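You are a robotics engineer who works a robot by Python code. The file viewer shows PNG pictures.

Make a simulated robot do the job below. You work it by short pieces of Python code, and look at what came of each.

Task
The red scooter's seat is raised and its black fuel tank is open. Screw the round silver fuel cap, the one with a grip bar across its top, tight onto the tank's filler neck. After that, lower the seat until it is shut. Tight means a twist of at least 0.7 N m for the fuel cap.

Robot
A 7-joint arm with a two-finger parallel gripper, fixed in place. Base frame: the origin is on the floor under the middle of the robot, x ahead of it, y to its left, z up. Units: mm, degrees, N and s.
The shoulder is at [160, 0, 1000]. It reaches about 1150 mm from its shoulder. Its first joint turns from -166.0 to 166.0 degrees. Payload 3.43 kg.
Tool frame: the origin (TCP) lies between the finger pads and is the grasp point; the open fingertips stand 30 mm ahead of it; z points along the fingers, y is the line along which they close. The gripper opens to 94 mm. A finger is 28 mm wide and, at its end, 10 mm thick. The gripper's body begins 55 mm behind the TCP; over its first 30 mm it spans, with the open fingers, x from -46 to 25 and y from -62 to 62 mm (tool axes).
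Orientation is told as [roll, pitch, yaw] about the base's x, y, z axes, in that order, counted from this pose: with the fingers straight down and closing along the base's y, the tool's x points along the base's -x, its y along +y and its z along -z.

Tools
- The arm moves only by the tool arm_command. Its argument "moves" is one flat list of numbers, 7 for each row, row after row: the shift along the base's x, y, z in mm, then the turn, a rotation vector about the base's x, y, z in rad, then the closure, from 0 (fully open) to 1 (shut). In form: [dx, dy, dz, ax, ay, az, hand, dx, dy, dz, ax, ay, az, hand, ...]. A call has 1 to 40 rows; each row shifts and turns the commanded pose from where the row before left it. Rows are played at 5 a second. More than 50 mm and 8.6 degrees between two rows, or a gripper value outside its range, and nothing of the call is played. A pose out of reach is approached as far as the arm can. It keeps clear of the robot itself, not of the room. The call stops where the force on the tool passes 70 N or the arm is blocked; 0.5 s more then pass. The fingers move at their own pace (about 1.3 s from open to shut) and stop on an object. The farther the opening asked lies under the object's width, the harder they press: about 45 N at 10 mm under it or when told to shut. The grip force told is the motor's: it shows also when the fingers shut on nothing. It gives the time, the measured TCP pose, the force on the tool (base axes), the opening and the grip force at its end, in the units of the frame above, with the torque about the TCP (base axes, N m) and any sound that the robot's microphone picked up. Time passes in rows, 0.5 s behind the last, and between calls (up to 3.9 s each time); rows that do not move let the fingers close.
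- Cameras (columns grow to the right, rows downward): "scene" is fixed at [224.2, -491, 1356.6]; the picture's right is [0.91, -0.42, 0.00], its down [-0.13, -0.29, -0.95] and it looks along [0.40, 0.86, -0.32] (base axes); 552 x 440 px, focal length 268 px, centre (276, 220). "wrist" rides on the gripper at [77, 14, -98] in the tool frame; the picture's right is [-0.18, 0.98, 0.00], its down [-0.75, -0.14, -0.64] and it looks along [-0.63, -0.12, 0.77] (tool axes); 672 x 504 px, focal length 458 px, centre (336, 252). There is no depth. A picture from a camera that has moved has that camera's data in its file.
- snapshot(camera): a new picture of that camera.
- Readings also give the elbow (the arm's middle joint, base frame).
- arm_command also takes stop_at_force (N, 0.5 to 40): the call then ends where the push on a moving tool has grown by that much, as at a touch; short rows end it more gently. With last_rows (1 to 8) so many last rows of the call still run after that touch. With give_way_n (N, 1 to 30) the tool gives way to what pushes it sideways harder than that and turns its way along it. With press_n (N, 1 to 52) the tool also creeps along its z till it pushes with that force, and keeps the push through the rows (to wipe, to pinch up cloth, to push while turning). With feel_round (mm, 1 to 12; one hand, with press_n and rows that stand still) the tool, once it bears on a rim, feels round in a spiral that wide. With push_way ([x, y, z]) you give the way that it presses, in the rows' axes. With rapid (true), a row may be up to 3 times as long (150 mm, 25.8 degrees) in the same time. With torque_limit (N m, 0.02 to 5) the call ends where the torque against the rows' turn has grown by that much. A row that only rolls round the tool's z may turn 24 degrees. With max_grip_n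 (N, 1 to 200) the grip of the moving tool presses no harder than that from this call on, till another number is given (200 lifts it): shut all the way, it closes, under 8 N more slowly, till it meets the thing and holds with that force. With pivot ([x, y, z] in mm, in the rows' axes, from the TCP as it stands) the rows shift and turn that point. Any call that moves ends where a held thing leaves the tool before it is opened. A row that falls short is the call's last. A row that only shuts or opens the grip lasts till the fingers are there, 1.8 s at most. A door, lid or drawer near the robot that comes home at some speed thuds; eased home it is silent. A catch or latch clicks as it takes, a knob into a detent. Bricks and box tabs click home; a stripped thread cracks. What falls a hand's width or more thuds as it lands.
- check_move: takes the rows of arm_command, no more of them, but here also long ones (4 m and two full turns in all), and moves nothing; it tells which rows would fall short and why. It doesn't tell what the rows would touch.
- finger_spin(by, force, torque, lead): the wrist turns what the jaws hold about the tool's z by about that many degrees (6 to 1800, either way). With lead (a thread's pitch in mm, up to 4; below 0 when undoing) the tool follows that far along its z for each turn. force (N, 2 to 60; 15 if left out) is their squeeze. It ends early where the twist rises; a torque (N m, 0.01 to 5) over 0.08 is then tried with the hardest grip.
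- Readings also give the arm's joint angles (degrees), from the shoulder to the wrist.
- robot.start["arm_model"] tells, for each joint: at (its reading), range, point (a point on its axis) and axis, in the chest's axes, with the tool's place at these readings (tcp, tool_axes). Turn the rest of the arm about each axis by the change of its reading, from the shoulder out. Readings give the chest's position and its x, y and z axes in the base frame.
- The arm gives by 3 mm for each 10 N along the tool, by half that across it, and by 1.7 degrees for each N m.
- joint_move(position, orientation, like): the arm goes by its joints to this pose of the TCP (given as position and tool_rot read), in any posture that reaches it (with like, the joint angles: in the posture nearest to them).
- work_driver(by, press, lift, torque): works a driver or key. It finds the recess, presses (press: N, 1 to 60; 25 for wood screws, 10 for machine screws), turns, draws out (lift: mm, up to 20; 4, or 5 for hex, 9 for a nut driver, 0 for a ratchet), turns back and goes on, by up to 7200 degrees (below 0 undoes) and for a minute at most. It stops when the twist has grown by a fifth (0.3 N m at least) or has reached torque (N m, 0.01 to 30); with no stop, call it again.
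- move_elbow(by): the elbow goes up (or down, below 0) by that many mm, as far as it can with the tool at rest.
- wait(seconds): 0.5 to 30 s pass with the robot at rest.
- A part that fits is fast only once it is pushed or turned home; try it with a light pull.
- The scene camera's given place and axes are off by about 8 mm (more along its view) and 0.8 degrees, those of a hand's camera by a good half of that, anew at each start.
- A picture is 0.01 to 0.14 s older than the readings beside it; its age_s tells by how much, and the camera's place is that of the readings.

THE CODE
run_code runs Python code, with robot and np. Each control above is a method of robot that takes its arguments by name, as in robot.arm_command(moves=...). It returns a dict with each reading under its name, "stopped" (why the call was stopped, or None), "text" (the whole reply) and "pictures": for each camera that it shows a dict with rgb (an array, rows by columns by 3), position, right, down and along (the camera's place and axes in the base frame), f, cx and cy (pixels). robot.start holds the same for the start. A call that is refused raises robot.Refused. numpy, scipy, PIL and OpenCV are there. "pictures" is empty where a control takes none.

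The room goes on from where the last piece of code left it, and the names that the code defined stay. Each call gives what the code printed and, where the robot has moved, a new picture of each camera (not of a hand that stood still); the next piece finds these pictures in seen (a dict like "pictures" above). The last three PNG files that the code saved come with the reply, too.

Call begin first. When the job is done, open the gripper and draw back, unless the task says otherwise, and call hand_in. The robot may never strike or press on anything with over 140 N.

Request:
begin()

```text
The code runs in /workdir/runs/start0.
t: 0.0
position: [571.5, 251.2, 1383.7]
tool_rot: [0.0, 0.0, 0.0]
wrist_force: [0.1, -0.1, 0.3]
moment: [0.01, 0.02, -0.02]
finger_gap: 93.9
finger_force: 0.1
joint angles: [-31.1, 0.5, 0.3, 83.0, 0.0, 96.5, 31.4]
elbow: [199.9, 27.0, 1498.2]
chest position: [160.6, -0.7, 998.7]
chest axes: [[1.0, 0.0, -0.0005], [0.0, 1.0, 0.0], [0.0005, 0.0, 1.0]]
at 0 s; pictures: scene, wrist
```

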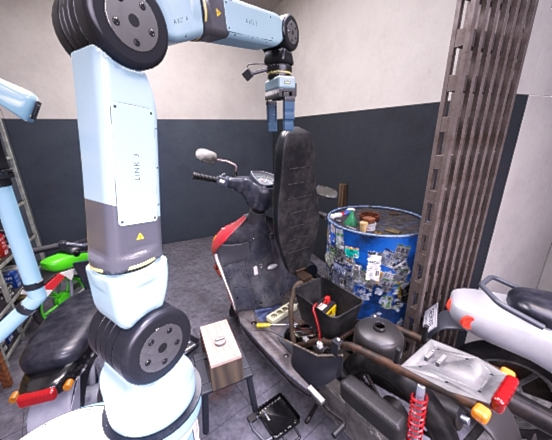

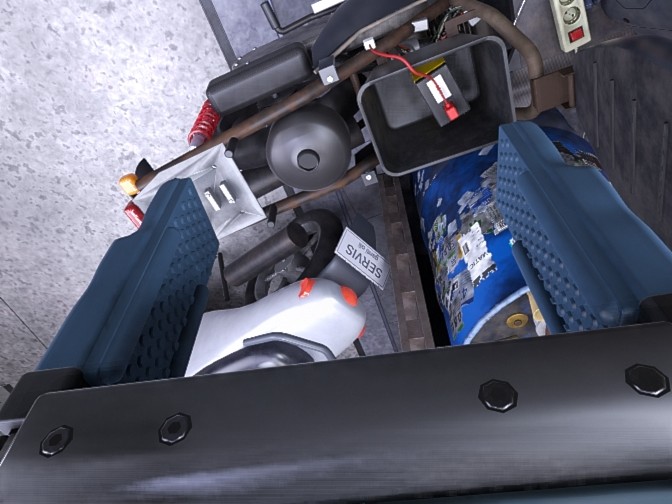

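```python
import numpy as np, cv2
from PIL import Image
s=robot.start
for k,v in s.items():
    if k!='pictures': print(k,v)
for n,p in s['pictures'].items():
    print(n,{k:v for k,v in p.items() if k!='rgb'})
im=s['pictures']['scene']['rgb']
Image.fromarray(im).resize((1656,1320),Image.LANCZOS).save('scene0.png')
Image.fromarray(s['pictures']['wrist']['rgb']).resize((1344,1008),Image.LANCZOS).save('wrist0.png')
```

```text
stopped None
text t: 0.0
position: [571.5, 251.2, 1383.7]
tool_rot: [0.0, 0.0, 0.0]
wrist_force: [0.1, -0.1, 0.3]
moment: [0.01, 0.02, -0.02]
finger_gap: 93.9
finger_force: 0.1
joint angles: [-31.1, 0.5, 0.3, 83.0, 0.0, 96.5, 31.4]
elbow: [199.9, 27.0, 1498.2]
chest position: [160.6, -0.7, 998.7]
chest axes: [[1.0, 0.0, -0.0005], [0.0, 1.0, 0.0], [0.0005, 0.0, 1.0]]
t 0.0
position [571.5, 251.2, 1383.7]
tool_rot [0.0, 0.0, 0.0]
wrist_force [0.1, -0.1, 0.3]
moment [0.01, 0.02, -0.02]
finger_gap 93.9
finger_force 0.1
joint angles [-31.1, 0.5, 0.3, 83.0, 0.0, 96.5, 31.4]
elbow [199.9, 27.0, 1498.2]
chest position [160.6, -0.7, 998.7]
chest axes [[1.0, 0.0, -0.0005], [0.0, 1.0, 0.0], [0.0005, 0.0, 1.0]]
arm_model {'at': [-31.13, 0.52, 0.28, 82.97, 0.0, 96.5, 31.42], 'range': [[-164.0, 164.0], [-84.0, 118.0], [-147.0, 147.0], [2.0, 147.0], [-164.0, 164.0], [-115.0, 115.0], [-172.0, 172.0]], 'point': [[-0.4, 0.0, -158.5], [-0.5, 0.0, 1.5], [0.6, 0.7, 151.0], [39.7, 24.6, 499.4], [155.5, 95.3, 558.0], [410.2, 250.9, 592.2], [410.2, 250.9, 522.2]], 'axis': [[0.0005, 0.0, -1.0], [-0.517, 0.856, -0.0002], [0.0073, 0.0046, 1.0], [-0.5213, 0.8534, -0.0002], [0.8479, 0.5179, 0.1137], [-0.5213, 0.8534, -0.0002], [0.0005, 0.0, -1.0]], 'slides': [False, False, False, False, False, False, False], 'tcp': [410.3, 250.9, 387.2], 'tool_axes': [[-1.0, 0.0, -0.0005], [0.0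, 1.0, 0.0], [0.0005, 0.0, -1.0]]}
scene {'position': array([ 224.2, -491. , 1356.6]), 'right': array([ 0.9075, -0.42  ,  0.    ]), 'down': array([-0.1333, -0.288 , -0.9483]), 'along': array([ 0.3983,  0.8606, -0.3174]), 'f': 267.9, 'cx': 276.0, 'cy': 220.0, 'age_s': 0.094}
wrist {'position': array([ 494.8,  264.8, 1481.3]), 'right': array([1.846e-01, 9.828e-01, 8.000e-04]), 'down': array([ 0.7537, -0.1421,  0.6416]), 'along': array([ 0.6308, -0.1178, -0.767 ]), 'f': 457.5, 'cx': 336.0, 'cy': 252.0, 'age_s': 0.047}
at 0 s; pictures: scene0.png, wrist0.png
```

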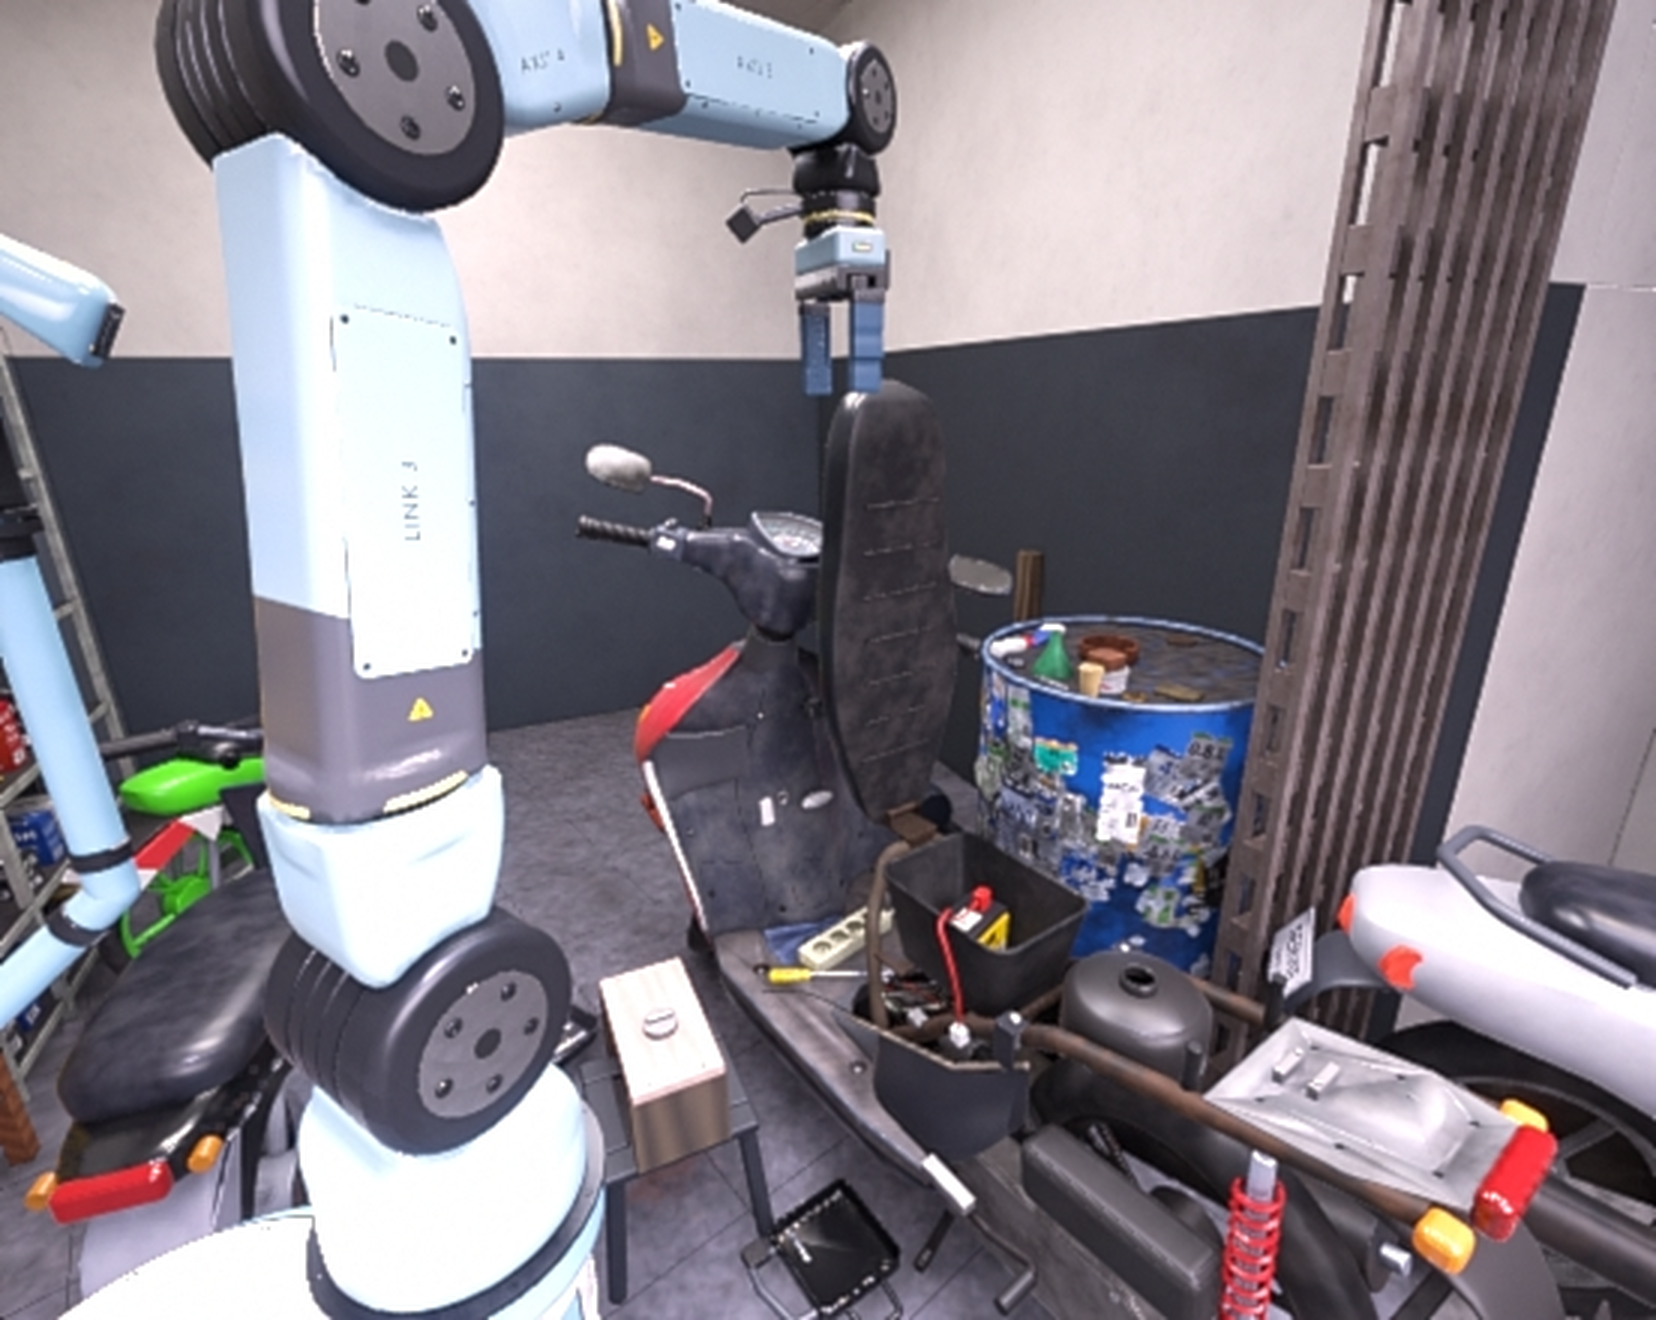

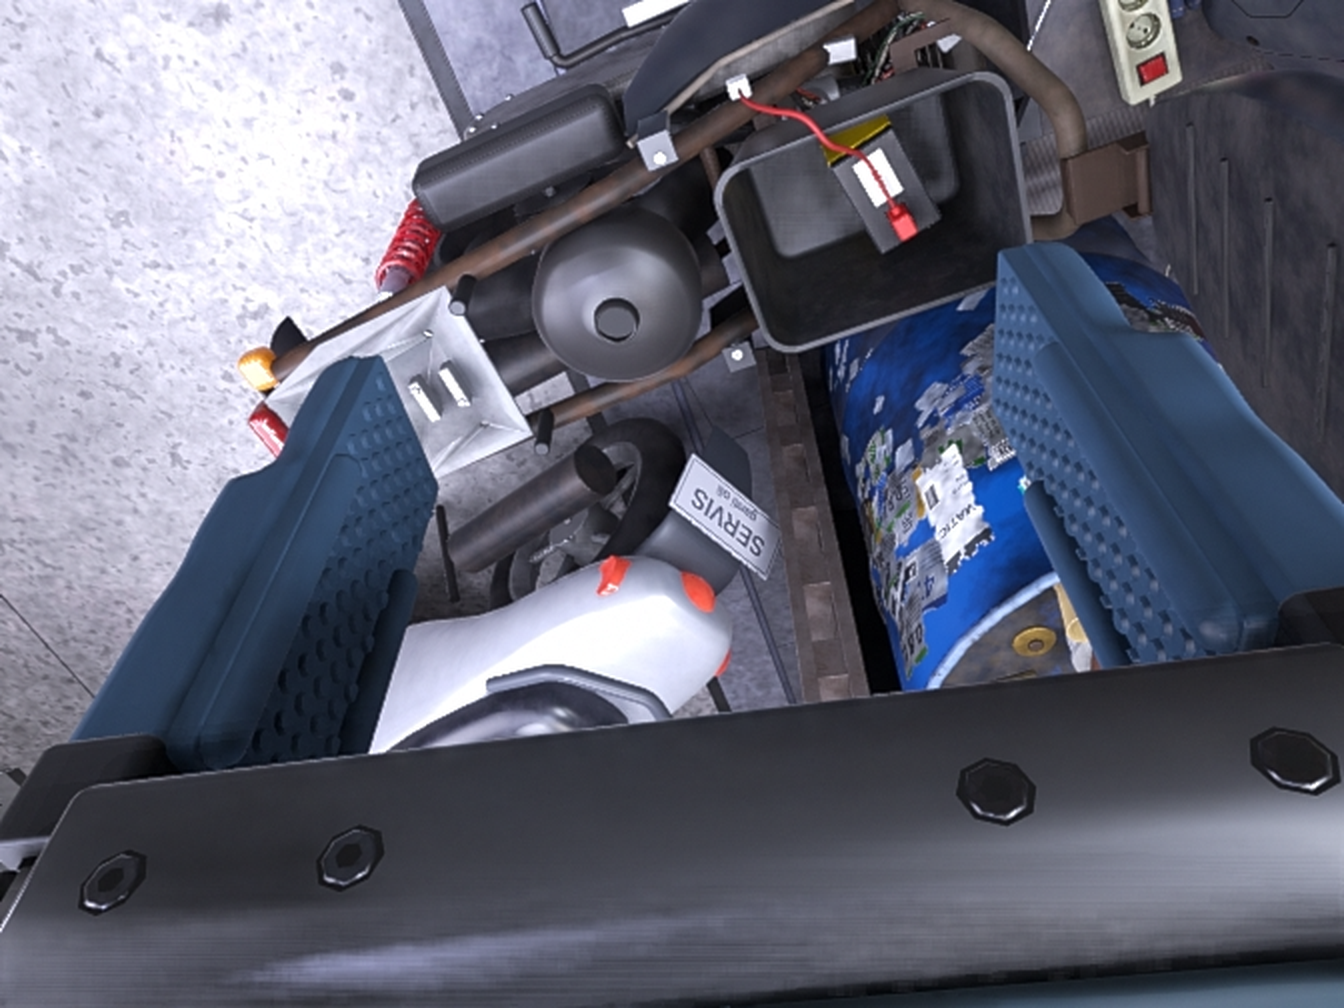

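```python
from scipy.spatial.transform import Rotation as Rot
def ray(p,u,v):
    d=np.array(p['along'])+np.array(p['right'])*(u-p['cx'])/p['f']+np.array(p['down'])*(v-p['cy'])/p['f']
    return np.array(p['position'],float), d/np.linalg.norm(d)
def tri(*obs):
    A=np.zeros((3,3));b=np.zeros(3);rs=[]
    for p,u,v in obs:
        o,d=ray(p,u,v);M=np.eye(3)-np.outer(d,d);A+=M;b+=M@o;rs.append((o,M))
    x=np.linalg.solve(A,b)
    return x.round(1),[round(float(np.linalg.norm(M@(x-o))),1) for o,M in rs]
def proj(p,X):
    d=np.array(X,float)-p['position'];z=d@p['along']
    return np.array([p['cx']+p['f']*(d@p['right'])/z,p['cy']+p['f']*(d@p['down'])/z])
def onz(p,u,v,z):
    o,d=ray(p,u,v);return o+d*(z-o[2])/d[2]
S0=s['pictures']['scene'];W0=s['pictures']['wrist']
print('neck',tri((S0,379,324.5),(W0,308.5,160)))
print('hinge',tri((S0,304,273),(W0,555,90)))
print('bat red',tri((S0,327,298),(W0,451,111)))
print('white conn',tri((S0,319.5,344),(W0,369,44)))
print('bracket',tri((S0,338,340),(W0,329.5,78)))
print('latch',tri((S0,441,359),(W0,213,200)))
print('blinker',tri((S0,481,413),(W0,128,185)))
for z in (400,500,600,700): print(z,onz(S0,220,341,z))
```

```text
neck (array([942.3, 122.2, 638.2]), [6.7, 6.7])
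hinge (array([892.2, 610. , 624.7]), [7.5, 7.5])
bat red (array([918. , 425.5, 575.9]), [5.5, 5.5])
white conn (array([785.9, 280.2, 472.3]), [3.9, 3.9])
bracket (array([810.5, 192.3, 557.7]), [3.8, 3.8])
latch (array([987.7, -98.3, 654.6]), [5.0, 5.0])
blinker (array([ 916.3, -258.4,  656.9]), [3.7, 3.7])
400 [414.56289128 558.73846419 400.        ]
500 [394.66294446 449.00205773 500.        ]
600 [374.76299764 339.26565127 600.        ]
700 [354.86305082 229.52924481 700.        ]
at 0 s; pictures: none, as the robot has not moved
```

```python
R0=np.diag([-1.,1,-1])
def Rrpy(r,p,y): return Rot.from_euler('xyz',[r,p,y],degrees=True).as_matrix()@R0
last=dict(s); hand=0.0
def cur():
    return np.array(last['position'],float),Rrpy(*last['tool_rot'])
def show(r):
    print({k:r.get(k) for k in ('t','position','tool_rot','wrist_force','moment','finger_gap','finger_force','joint angles','elbow','stopped')})
    extra=[l for l in r['text'].split('\n') if not l.startswith(('t:','position','tool_rot','wrist_force','moment','finger_gap','finger_force','joint angles','elbow','chest'))]
    if extra: print('  >>',extra)
def rows_to(pos,R=None,h=None,step=35,astep=7,start=None):
    p,Rc=cur() if start is None else start
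    if R is None: R=Rc
    if h is None: h=hand
    d=np.array(pos,float)-p
    rv=Rot.from_matrix(R@Rc.T).as_rotvec()
    n=int(max(1,np.ceil(np.linalg.norm(d)/step),np.ceil(np.degrees(np.linalg.norm(rv))/astep)))
    return [list(d/n)+list(rv/n)+[h] for _ in range(n)]
def play(rows,quiet=False,**kw):
    global last,hand
    for i in range(0,len(rows),40):
        ch=rows[i:i+40]
        r=robot.arm_command(moves=[float(x) for row in ch for x in row],**kw)
        last=r; hand=ch[-1][6]
        if r['stopped']: break
    if not quiet: show(r)
    return r
def goto(pos,R=None,h=None,step=35,astep=7,quiet=False,**kw):
    return play(rows_to(pos,R,h,step,astep),quiet=quiet,**kw)
def check(rows):
    r=robot.check_move(moves=[float(x) for row in rows for x in row]); print(r['text']); return r
def snap(c='wrist'):
    return robot.snapshot(camera=c)['pictures'][c]
def crop(p,u,v,w,name,sc=None,h=None):
    h=h or w
    im=Image.fromarray(p['rgb']).crop((int(u-w//2),int(v-h//2),int(u+w//2),int(v+h//2)))
    sc=sc or max(1,1000//w)
    im.resize((im.width*sc,im.height*sc),Image.BICUBIC).save(name)
    print(name,'origin',int(u-w//2),int(v-h//2),'scale',sc)
rw=rows_to([480,170,1050],Rrpy(0,0,90))
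check(rw)
r=play(rw)
W1=snap();S1=snap('scene')
```

```text
every row is in reach
{'t': 3.9, 'position': [479.2, 170.1, 1049.4], 'tool_rot': [-0.1, 0.0, 90.0], 'wrist_force': [-1.0, -1.1, -0.1], 'moment': [0.03, -0.02, 0.02], 'finger_gap': 93.9, 'finger_force': 0.0, 'joint angles': [-33.4, -6.1, -4.9, 134.9, -0.7, 51.1, -61.0], 'elbow': [152.9, -11.0, 1501.1], 'stopped': None}
  >> ["joints allow a turn about the tool's z of: [230.0, -110.0]"]
at 4 s; pictures: scene, wrist
```

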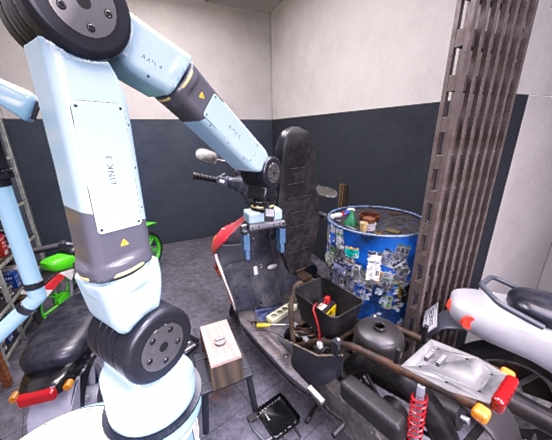

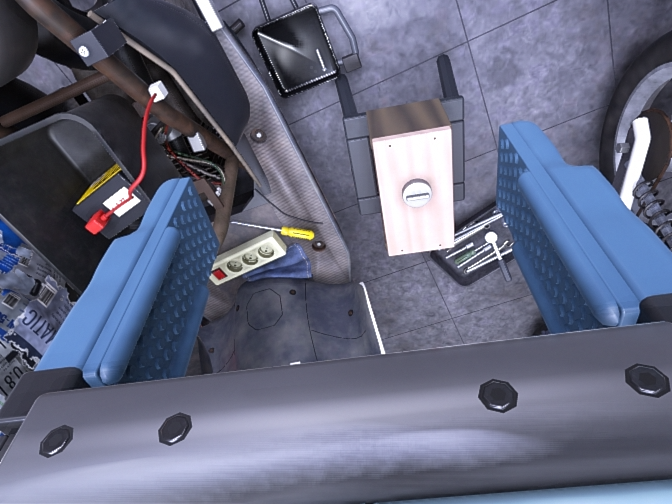

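```python
print(tri((S1,220,341),(W1,416.5,194)))
crop(W1,416,190,160,'c1.png',6)
crop(S1,220,350,100,'c2.png',8)
```

```text
(array([409.4, 595.3, 378.5]), [13.8, 13.8])
c1.png origin 336 110 scale 6
c2.png origin 170 300 scale 8
at 4 s; pictures: c1.png, c2.png
```

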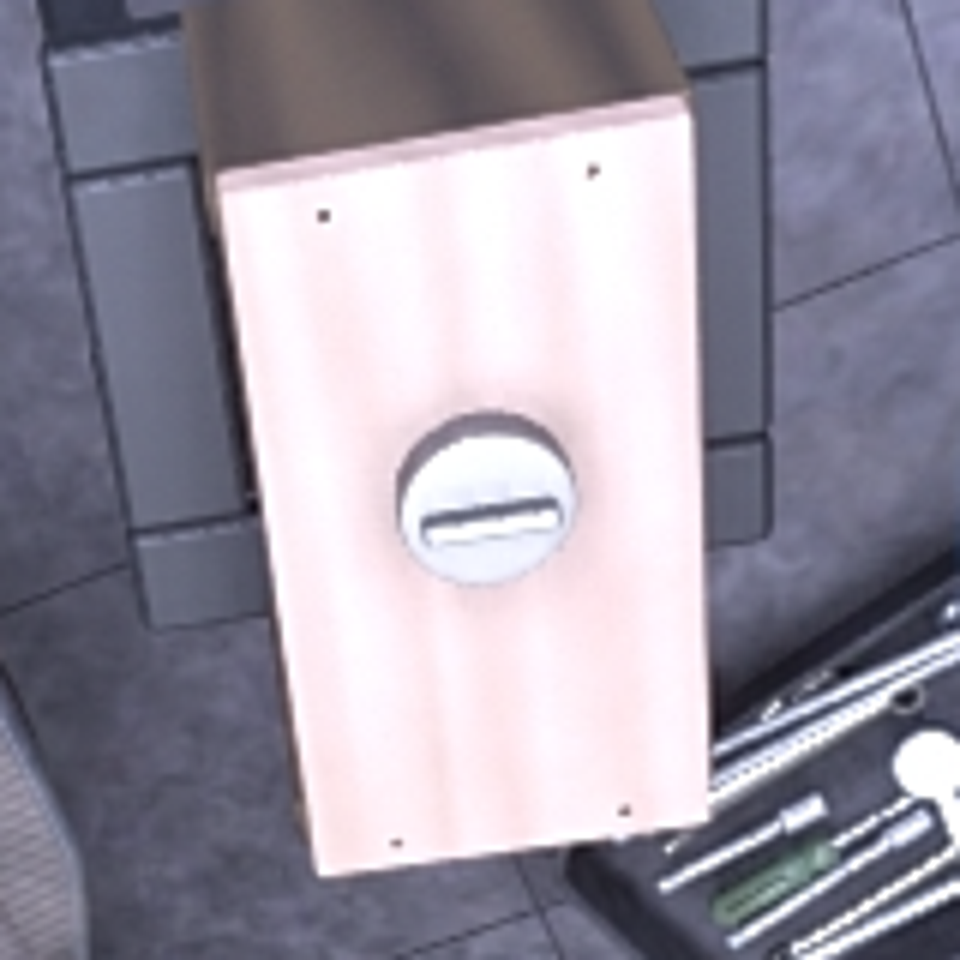

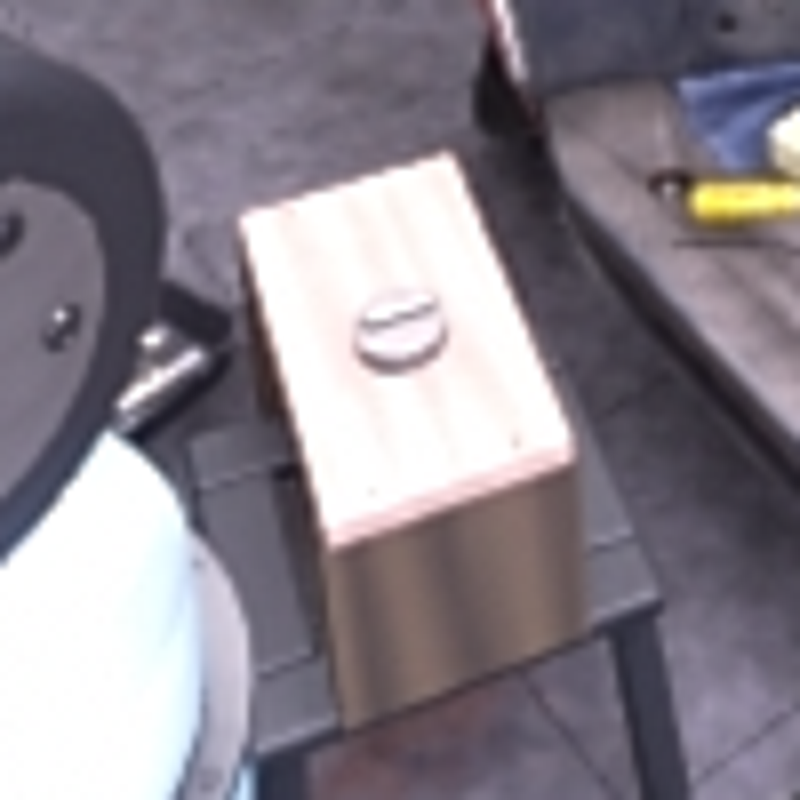

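```python
rw=rows_to([400,420,720],Rrpy(0,0,90))
check(rw)
r=play(rw)
W2=snap()
```

```text
every row is in reach
{'t': 6.9, 'position': [399.0, 421.4, 720.6], 'tool_rot': [-0.1, 0.1, 89.9], 'wrist_force': [0.0, 0.1, -0.5], 'moment': [-0.01, 0.02, -0.01], 'finger_gap': 93.9, 'finger_force': 0.1, 'joint angles': [-60.3, 40.3, 0.2, 128.2, -1.0, 11.6, -28.5], 'elbow': [335.9, 309.4, 1350.9], 'stopped': None}
  >> ["joints allow a turn about the tool's z of: [270.0, -210.0]"]
at 7 s; pictures: scene, wrist
```

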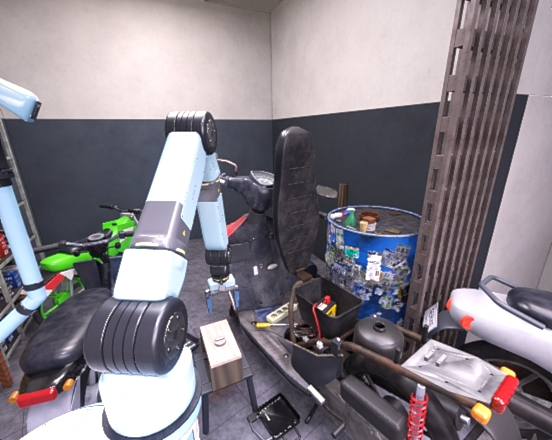

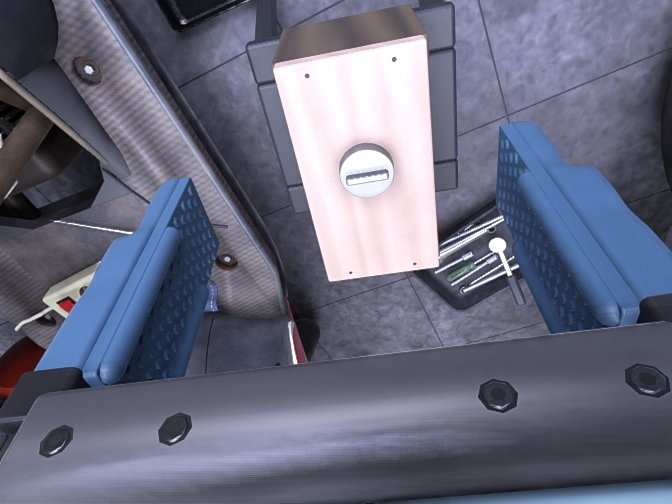

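```python
print(tri((W2,367.5,173),(W1,417.3,194.6)))
print(tri((W2,307,76),(W1,336+323/6,110+216/6)),tri((W2,394.5,59.5),(W1,336+593/6,110+171/6)))
rw=rows_to([350,580,600],Rrpy(0,0,0))
check(rw)
r=play(rw)
W3=snap()
```

```text
(array([398.9, 585.6, 409. ]), [1.6, 1.6])
(array([438.6, 480.8, 400. ]), [1.2, 1.2]) (array([359.6, 479.4, 404.1]), [1.0, 1.0])
every row is in reach
{'t': 9.8, 'position': [348.2, 578.2, 600.9], 'tool_rot': [0.0, 0.2, -0.2], 'wrist_force': [0.0, -0.4, 0.9], 'moment': [0.01, 0.02, 0.0], 'finger_gap': 93.9, 'finger_force': 0.1, 'joint angles': [-84.4, 60.3, -15.8, 105.5, 43.0, 20.4, 35.4], 'elbow': [216.4, 451.4, 1212.1], 'stopped': None}
  >> ["joints allow a turn about the tool's z of: [160.0, -300.0]"]
at 10 s; pictures: scene, wrist
```

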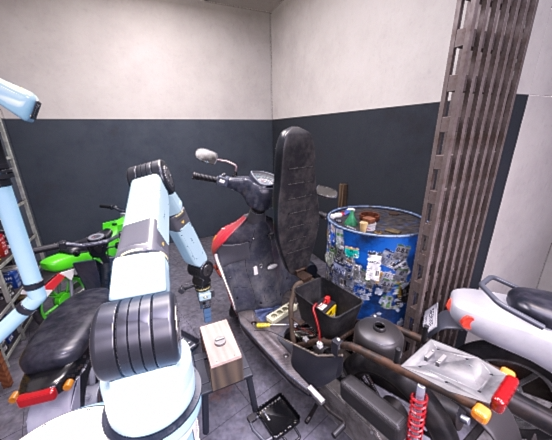

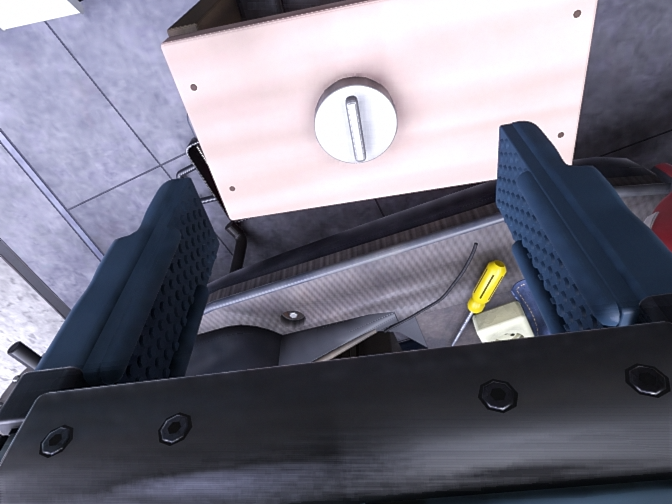

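```python
crop(W3,356,120,120,'c1.png',8)
crop(W2,367,170,80,'c2.png',12)
print(tri((W2,307,76),(W3,232.5,188.5)),tri((W2,394.5,59.5),(W3,194,87)))
print(tri((W2,351,272.5),(W3,560.5,134.5)),tri((W2,414.5,264),(W3,577,13.5)))
```

```text
c1.png origin 296 60 scale 8
c2.png origin 327 130 scale 12
(array([438.2, 479.8, 402. ]), [0.9, 0.9]) (array([359.5, 480.4, 401.8]), [1.2, 1.2])
(array([437.4, 718.4, 406.6]), [0.5, 0.5]) (array([360.2, 718. , 407.8]), [0.4, 0.4])
at 10 s; pictures: c1.png, c2.png
```

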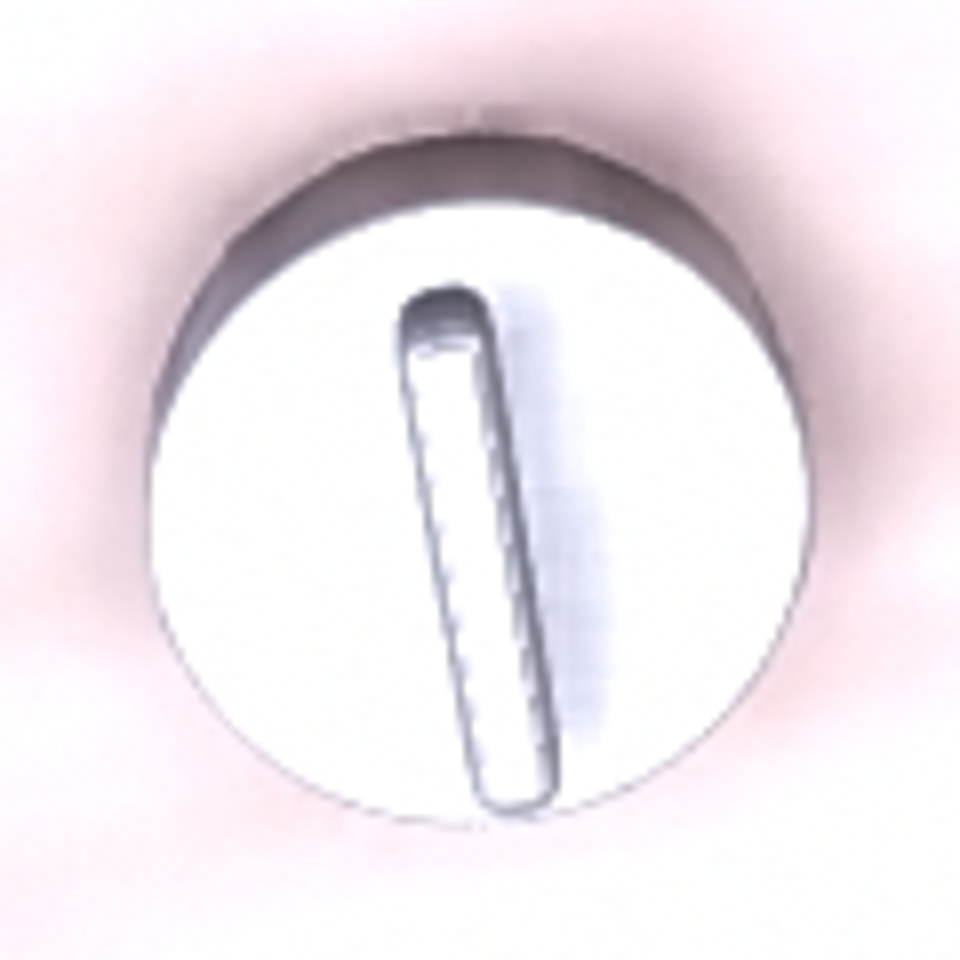

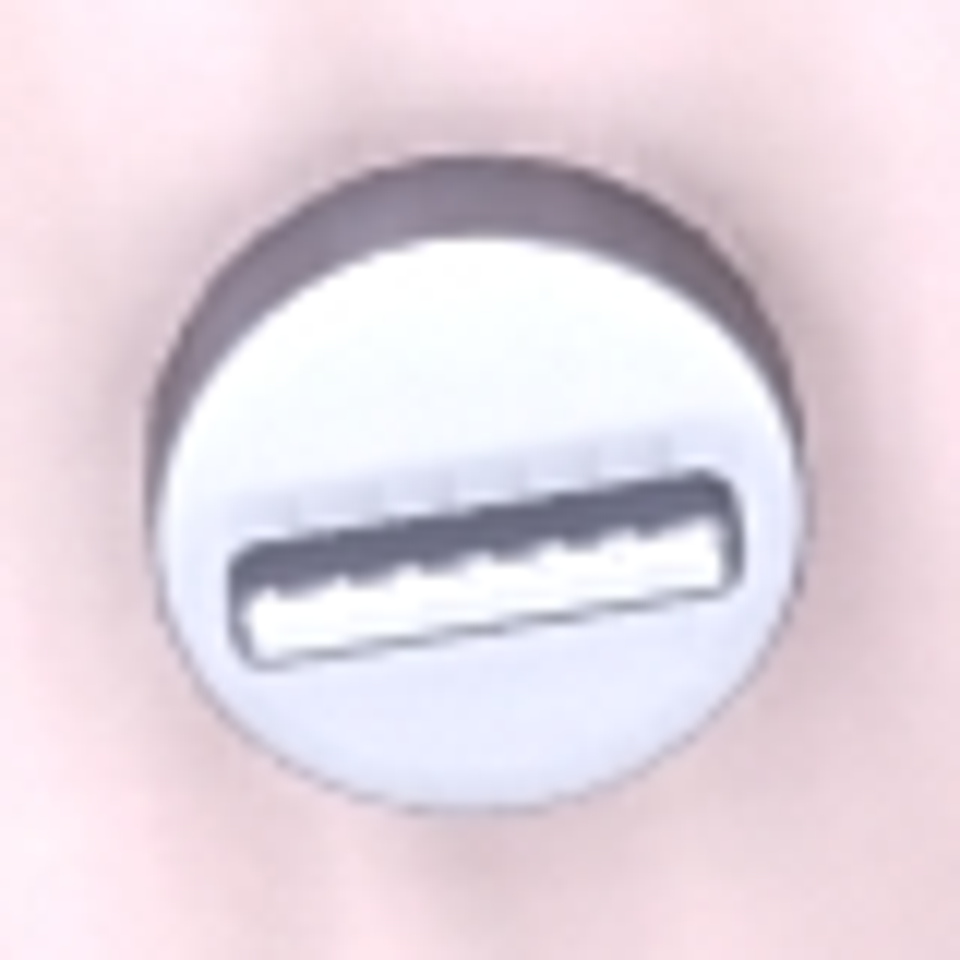

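```python
views=[W1,W2,W3]
for pos,yaw in [([345,600,540],0),([400,545,540],90),([455,600,560],170)]:
    rw=rows_to(pos,Rrpy(0,0,yaw),astep=8)
    c=robot.check_move(moves=[float(x) for row in rw for x in row])
    print(c['text'])
    if 'every row' not in c['text']: break
    play(rw); robot.wait(seconds=0.5); views.append(snap())
Image.fromarray(np.hstack([v['rgb'] for v in views[3:]])).save('v.png')
```

```text
every row is in reach
{'t': 10.6, 'position': [348.6, 600.2, 540.8], 'tool_rot': [-0.1, 0.1, 0.1], 'wrist_force': [0.0, 0.3, -0.7], 'moment': [-0.01, 0.0, -0.01], 'finger_gap': 93.9, 'finger_force': 0.1, 'joint angles': [-84.0, 67.4, -15.0, 98.9, 44.8, 19.9, 35.1], 'elbow': [221.0, 470.6, 1155.9], 'stopped': None}
  >> ["joints allow a turn about the tool's z of: [160.0, -300.0]"]
every row is in reach
{'t': 13.8, 'position': [400.3, 545.9, 540.4], 'tool_rot': [0.4, -0.2, 90.0], 'wrist_force': [0.9, 0.2, 0.0], 'moment': [-0.01, 0.0, 0.0], 'finger_gap': 93.9, 'finger_force': 0.0, 'joint angles': [-66.0, 64.9, 0.2, 104.1, 1.2, 11.0, -25.0], 'elbow': [348.8, 430.0, 1173.6], 'stopped': None}
  >> ["joints allow a turn about the tool's z of: [260.0, -210.0]"]
every row is in reach
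{'t': 16.9, 'position': [454.2, 599.1, 559.9], 'tool_rot': [0.2, -0.2, 170.2], 'wrist_force': [0.0, -0.2, 0.2], 'moment': [0.03, 0.03, -0.02], 'finger_gap': 93.9, 'finger_force': 0.1, 'joint angles': [-53.8, 67.0, 13.9, 93.5, -32.7, 23.8, -80.4], 'elbow': [433.5, 386.2, 1156.3], 'stopped': None}
  >> ["joints allow a turn about the tool's z of: [330.0, -120.0]"]
at 17 s; pictures: scene, wrist
```

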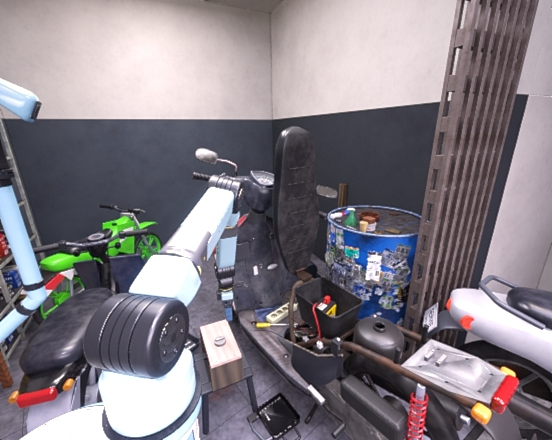

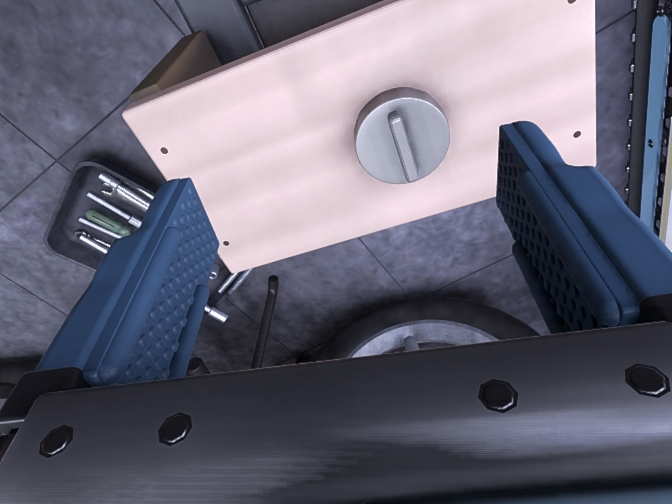

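```python
nails={'a':[438.2,479.8,403],'b':[359.5,480.4,403],'c':[437.4,718.4,405],'d':[360.2,718,405]}
obs=[]
outs=[]
for i,p in enumerate(views):
    g=cv2.cvtColor(p['rgb'],cv2.COLOR_RGB2GRAY).astype(float)
    im=p['rgb'].copy()
    for n,X in nails.items():
        u,v=proj(p,X)
        if not(6<u<666 and 6<v<498): continue
        w=4 if i==0 else 9
        u0,v0=int(round(u)),int(round(v))
        gg=cv2.GaussianBlur(g,(0,0),1.2)
        sub=gg[max(0,v0-w):v0+w+1,max(0,u0-w):u0+w+1]
        j=np.unravel_index(np.argmin(sub),sub.shape)
        u1,v1=max(0,u0-w)+j[1],max(0,v0-w)+j[0]
        k=3 if i==0 else 6
        if v1<k or u1<k: continue
        sub=g[v1-k:v1+k+1,u1-k:u1+k+1]
        bg=np.median(sub); wt=np.clip(bg-sub-8,0,None)
        if wt.sum()==0: continue
        yy,xx=np.mgrid[v1-k:v1+k+1,u1-k:u1+k+1]
        uc,vc=(wt*xx).sum()/wt.sum()+.5,(wt*yy).sum()/wt.sum()+.5
        print(i,n,np.round([u,v,uc,vc,bg,sub.min()],1))
        if bg>150: obs.append((i,n,uc,vc)); cv2.circle(im,(int(uc),int(vc)),8,(0,255,0),1)
    outs.append(im)
Image.fromarray(np.vstack([np.hstack(outs[:3]),np.hstack(outs[3:6])])).save('v.png')
```

```text
0 a [390.6 145.7 390.  146.  248.  126. ]
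0 b [435.3 138.4 434.8 138.5 255.  122. ]
0 c [403.6 248.4 408.8 254.8 239.  110. ]
0 d [440.7 242.9 445.7 249.7 241.   66. ]
1 a [306.3  77.1 307.2  75.9 244.  111. ]
1 b [393.5  60.9 394.2  59.4 255.  107. ]
1 c [351.2 271.3 357.5 281.1 103.   73. ]
1 d [414.4 262.2 423.  272.3  44.   25. ]
2 a [231.4 188.4 232.3 188.7 250.  117. ]
2 b [192.2  86.3 193.8  87.4 255.  114. ]
2 c [560.2 133.9 548.8 145.2 100.   46. ]
2 d [575.5  13.  577.2  13.9 254.  107. ]
3 a [180.9 239.9 181.7 248.2  32.   15. ]
3 b [125.  129.6 133.4 129.  245.   92. ]
3 d [577.   48.  582.8  46.5 240.   92. ]
4 c [327.  311.8 328.9 321.2  92.   46. ]
4 d [430.5 297.5 443.9 307.  105.   33. ]
5 b [574.6 137.2 577.1 134.4 243.   69. ]
5 c [162.3 155.3 150.9 169.6  88.   62. ]
5 d [225.5 246.2 218.7 258.7  88.   61. ]
at 17 s; pictures: none, as the robot has not moved
```

```python
obs=[];outs=[]
for i,p in enumerate(views):
    g=cv2.cvtColor(p['rgb'],cv2.COLOR_RGB2GRAY)
    cl=cv2.morphologyEx(g,cv2.MORPH_CLOSE,cv2.getStructuringElement(cv2.MORPH_ELLIPSE,(15,15) if i else (7,7)))
    bh=(cl.astype(float)-g)*(cl>200)
    im=p['rgb'].copy()
    for n,X in nails.items():
        u,v=proj(p,X)
        if not(8<u<664 and 8<v<496): continue
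        w=3 if i==0 else 8
        u0,v0=int(round(u)),int(round(v))
        sub=cv2.GaussianBlur(bh,(0,0),1.5)[v0-w:v0+w+1,u0-w:u0+w+1]
        j=np.unravel_index(np.argmax(sub),sub.shape)
        u1,v1=u0-w+j[1],v0-w+j[0]
        k=2 if i==0 else 6
        wt=np.clip(bh[v1-k:v1+k+1,u1-k:u1+k+1]-15,0,None)
        if wt.size==0 or wt.max()<40: continue
        yy,xx=np.mgrid[v1-k:v1+k+1,u1-k:u1+k+1]
        uc,vc=(wt*xx).sum()/wt.sum()+.5,(wt*yy).sum()/wt.sum()+.5
        print(i,n,np.round([u,v,uc,vc,wt.max()],1))
        obs.append((i,n,uc,vc)); cv2.circle(im,(int(uc),int(vc)),8,(0,255,0),1)
    outs.append(im)
Image.fromarray(np.vstack([np.hstack(outs[2:4]),np.hstack(outs[4:6])])).save('v2.png')
```

```text
0 a [390.6 145.7 390.  146.  110. ]
0 b [435.3 138.4 434.9 138.5 118. ]
0 c [403.6 248.4 402.1 250.6  97. ]
0 d [440.7 242.9 440.1 245.2 103. ]
1 a [306.3  77.1 307.2  75.9 122. ]
1 b [393.5  60.9 394.2  59.4 133. ]
1 c [351.2 271.3 350.7 272.7 152. ]
1 d [414.4 262.2 414.8 263.9 143. ]
2 a [231.4 188.4 232.3 188.7 122. ]
2 b [192.2  86.3 193.8  87.4 126. ]
2 c [560.2 133.9 560.9 135.  145. ]
2 d [575.5  13.  577.2  13.8 133. ]
3 b [125.  129.6 133.4 129.  145. ]
3 d [577.   48.  582.8  46.5 146. ]
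4 c [327.  311.8 329.1 309.8 152. ]
4 d [430.5 297.5 432.8 295.7 140. ]
5 b [574.6 137.2 577.2 134.4 165. ]
5 c [162.3 155.3 164.2 150.7 151. ]
5 d [225.5 246.2 226.2 243.4 148. ]
at 17 s; pictures: v2.png
```

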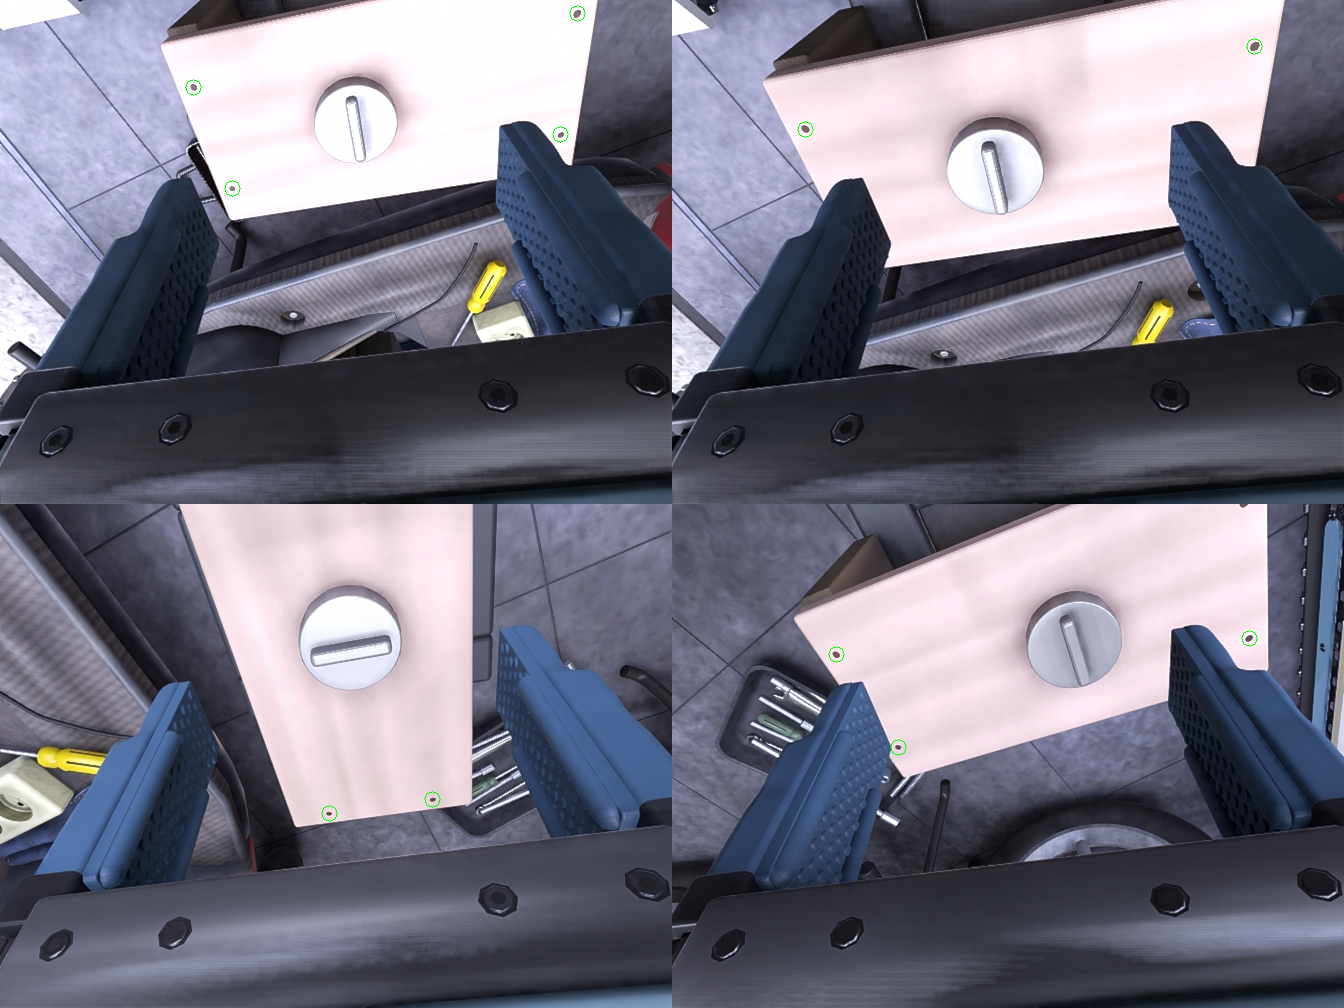

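```python
from scipy.optimize import least_squares
def corr(p,m,e=None):
    Rc=np.array([p['right'],p['down'],p['along']]).T
    U,_,Vt=np.linalg.svd(Rc);Rc=U@Vt
    pos=np.array(p['position'])+Rc@m[:3]
    Rc=Rc@Rot.from_rotvec(np.radians(m[3:6])).as_matrix()
    if e is not None:
        pos=pos+e[:3];Rc=Rot.from_rotvec(np.radians(e[3:6])).as_matrix()@Rc
    q=dict(p);q.update(position=pos,right=Rc[:,0],down=Rc[:,1],along=Rc[:,2]);return q
names=list(nails)
def res(x):
    m=x[:6];XY=x[6:14].reshape(4,2);z=x[14];E=x[15:].reshape(-1,6)
    cs=[corr(p,m,E[i]) for i,p in enumerate(views)]
    r=[]
    for i,n,u,v in obs:
        r+=list((proj(cs[i],[*XY[names.index(n)],z])-[u,v])/0.3)
    r+=list(m[:3]/3)+list(m[3:]/0.4)+list((E[:,:3]/0.8).ravel())+list((E[:,3:]/0.15).ravel())
    return np.array(r)
x0=np.r_[np.zeros(6),np.array([nails[n][:2] for n in names]).ravel(),404,np.zeros(6*len(views))]
sol=least_squares(res,x0)
cov=np.linalg.inv(sol.jac.T@sol.jac)
print(sol.cost,sol.x[:15].round(2),np.sqrt(np.diag(cov))[:15].round(2));print(sol.x[15:].reshape(-1,6).round(2))
M=sol.x[:6];E=sol.x[15:].reshape(-1,6)
cv=[corr(p,M,E[i]) for i,p in enumerate(views)]
crop(views[4],352,135,130,'c1.png',8)
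crop(views[5],402,135,130,'c2.png',8)
```

```text
3.5086038665553825 [-3.1600e+00 -8.9000e-01 -8.0000e-01  5.1000e-01  7.0000e-02  7.0000e-02
  4.3919e+02  4.7633e+02  3.5912e+02  4.7677e+02  4.4041e+02  7.2284e+02
  3.6026e+02  7.2317e+02  3.9277e+02] [1.12 2.1  2.4  0.13 0.18 0.26 0.8  0.68 0.79 0.69 0.91 0.94 0.93 0.95
 3.23]
[[-0.01 -0.04  0.09  0.04  0.01  0.05]
 [-0.17  0.16 -0.18 -0.04  0.04  0.03]
 [ 0.2   0.38 -0.14  0.07 -0.01  0.07]
 [-0.37 -0.45  0.43 -0.08  0.03 -0.05]
 [ 0.33 -0.04 -0.1  -0.02 -0.03 -0.07]
 [ 0.04 -0.01 -0.1  -0.02 -0.02 -0.02]]
c1.png origin 287 70 scale 8
c2.png origin 337 70 scale 8
at 17 s; pictures: c1.png, c2.png
```

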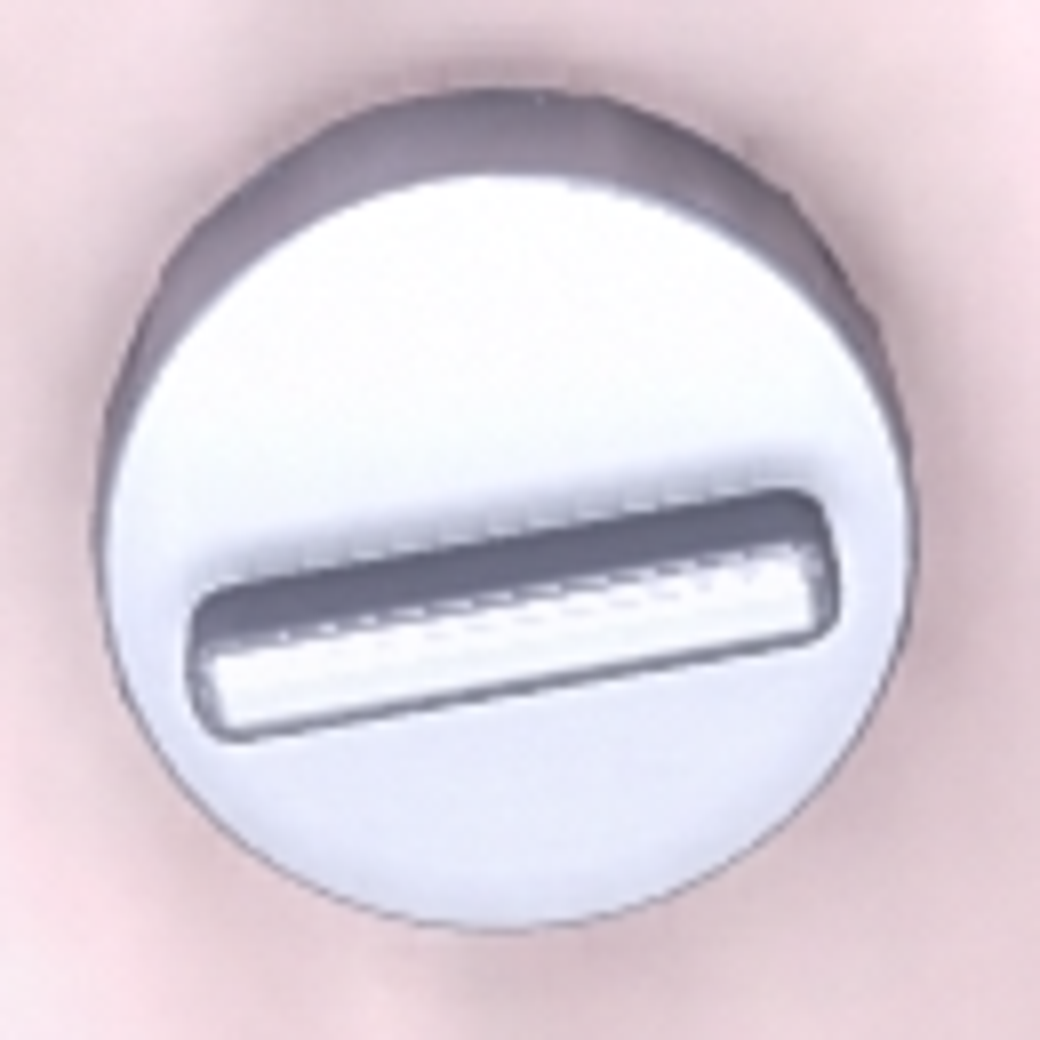

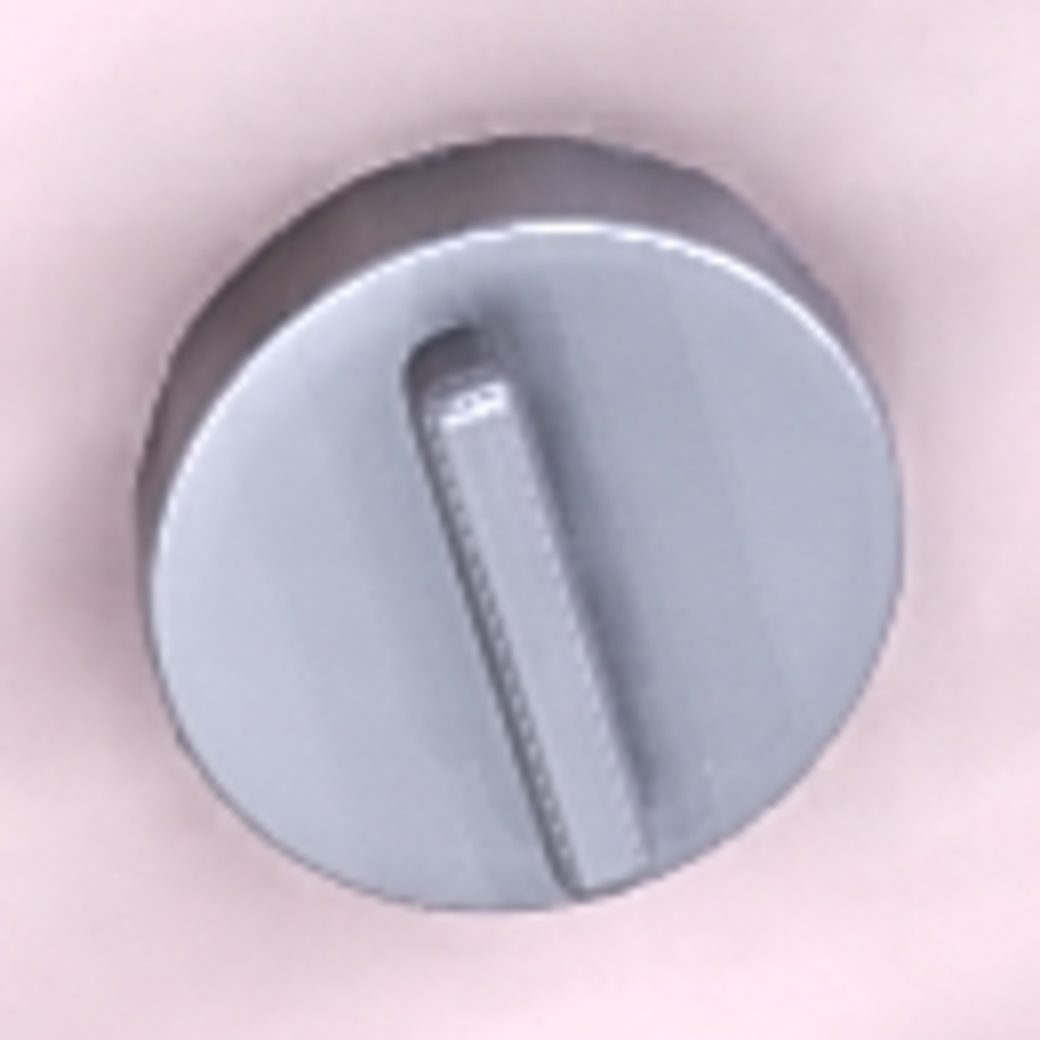

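```python
def px(o,sc,pts): return [(o[0]+a/sc,o[1]+b/sc) for a,b in pts]
top={4:px((287,70),8,[(510,175),(104,560),(915,540),(510,932)]),
     5:px((337,70),8,[(560,221),(149,590),(903,540),(490,912)]),
     2:px((296,60),8,[(490,200),(147,520),(815,505),(480,828)]),
     1:px((327,130),12,[(485,236),(157,535),(808,515),(480,815)])}
def fitc(d,x0,cams):
    def f(x): return [np.linalg.norm(onz(cams[i],u,v,x[2])[:2]-x[:2])-x[3] for i,P in d.items() for u,v in P]
    so=least_squares(f,x0);print(so.x.round(2),np.round(so.fun,2));return so.x
capc=fitc(top,[400,590,410,27],cv)
# base of the cap
for i,(u,v) in [(4,px((287,70),8,[(510,87)])[0]),(5,px((337,70),8,[(540,135)])[0]),(2,px((296,60),8,[(480,133)])[0])]:
    print([ (z,round(np.linalg.norm(onz(cv[i],u,v,z)[:2]-capc[:2]),1)) for z in (388,391,394,397)])
# bar
print('bar base near side',[onz(cv[4],u,v,capc[2]).round(1) for u,v in px((287,70),8,[(230,588),(780,488)])])
for z in (416,419,422,425):
    print(z,'far top',[onz(cv[4],u,v,z).round(1) for u,v in px((287,70),8,[(240,743),(810,642)])],[onz(cv[5],u,v,z).round(1) for u,v in px((337,70),8,[(470,405),(615,880)])])
```

```text
[399.64 579.7  408.14  27.8 ] [ 0.25 -0.16 -0.26 -0.2  -0.22 -0.   -0.05 -0.08 -0.14  0.09  0.44  0.19
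  0.19 -0.24  0.01  0.17]
[(388, np.float64(26.6)), (391, np.float64(27.6)), (394, np.float64(28.7)), (397, np.float64(29.7))]
[(388, np.float64(26.3)), (391, np.float64(27.4)), (394, np.float64(28.5)), (397, np.float64(29.5))]
[(388, np.float64(26.2)), (391, np.float64(27.2)), (394, np.float64(28.2)), (397, np.float64(29.2))]
bar base near side [array([418.4, 576.4, 408.1]), array([380.7, 576.3, 408.1])]
416 far top [array([419.2, 583.9, 416. ]), array([380.3, 583.8, 416. ])] [array([418.4, 579.4, 416. ]), array([378. , 579.5, 416. ])]
419 far top [array([418.8, 582.3, 419. ]), array([380.4, 582.2, 419. ])] [array([419.8, 579.3, 419. ]), array([379.8, 579.4, 419. ])]
422 far top [array([418.4, 580.7, 422. ]), array([380.5, 580.6, 422. ])] [array([421.1, 579.3, 422. ]), array([381.7, 579.3, 422. ])]
425 far top [array([417.9, 579.2, 425. ]), array([380.6, 579.1, 425. ])] [array([422.5, 579.2, 425. ]), array([383.6, 579.3, 425. ])]
at 17 s; pictures: none, as the robot has not moved
```

```python
rw=rows_to([480,480,880],Rrpy(0,0,60),astep=8)
rw+=rows_to([870,122,860],Rrpy(0,0,0),start=(np.array([480,480,880.]),Rrpy(0,0,60)))
check(rw)
r=play(rw); robot.wait(seconds=0.5)
N=[snap()]
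```

```text
every row is in reach
{'t': 24.0, 'position': [869.1, 121.0, 858.6], 'tool_rot': [-0.1, 0.3, -0.2], 'wrist_force': [-0.5, -0.6, 0.4], 'moment': [-0.04, 0.02, -0.01], 'finger_gap': 93.9, 'finger_force': 0.1, 'joint angles': [-24.1, 44.5, -21.6, 90.6, 19.8, 49.0, -4.8], 'elbow': [510.5, 142.1, 1329.9], 'stopped': None}
  >> ["joints allow a turn about the tool's z of: [210.0, -220.0]"]
at 24 s; pictures: scene, wrist
```

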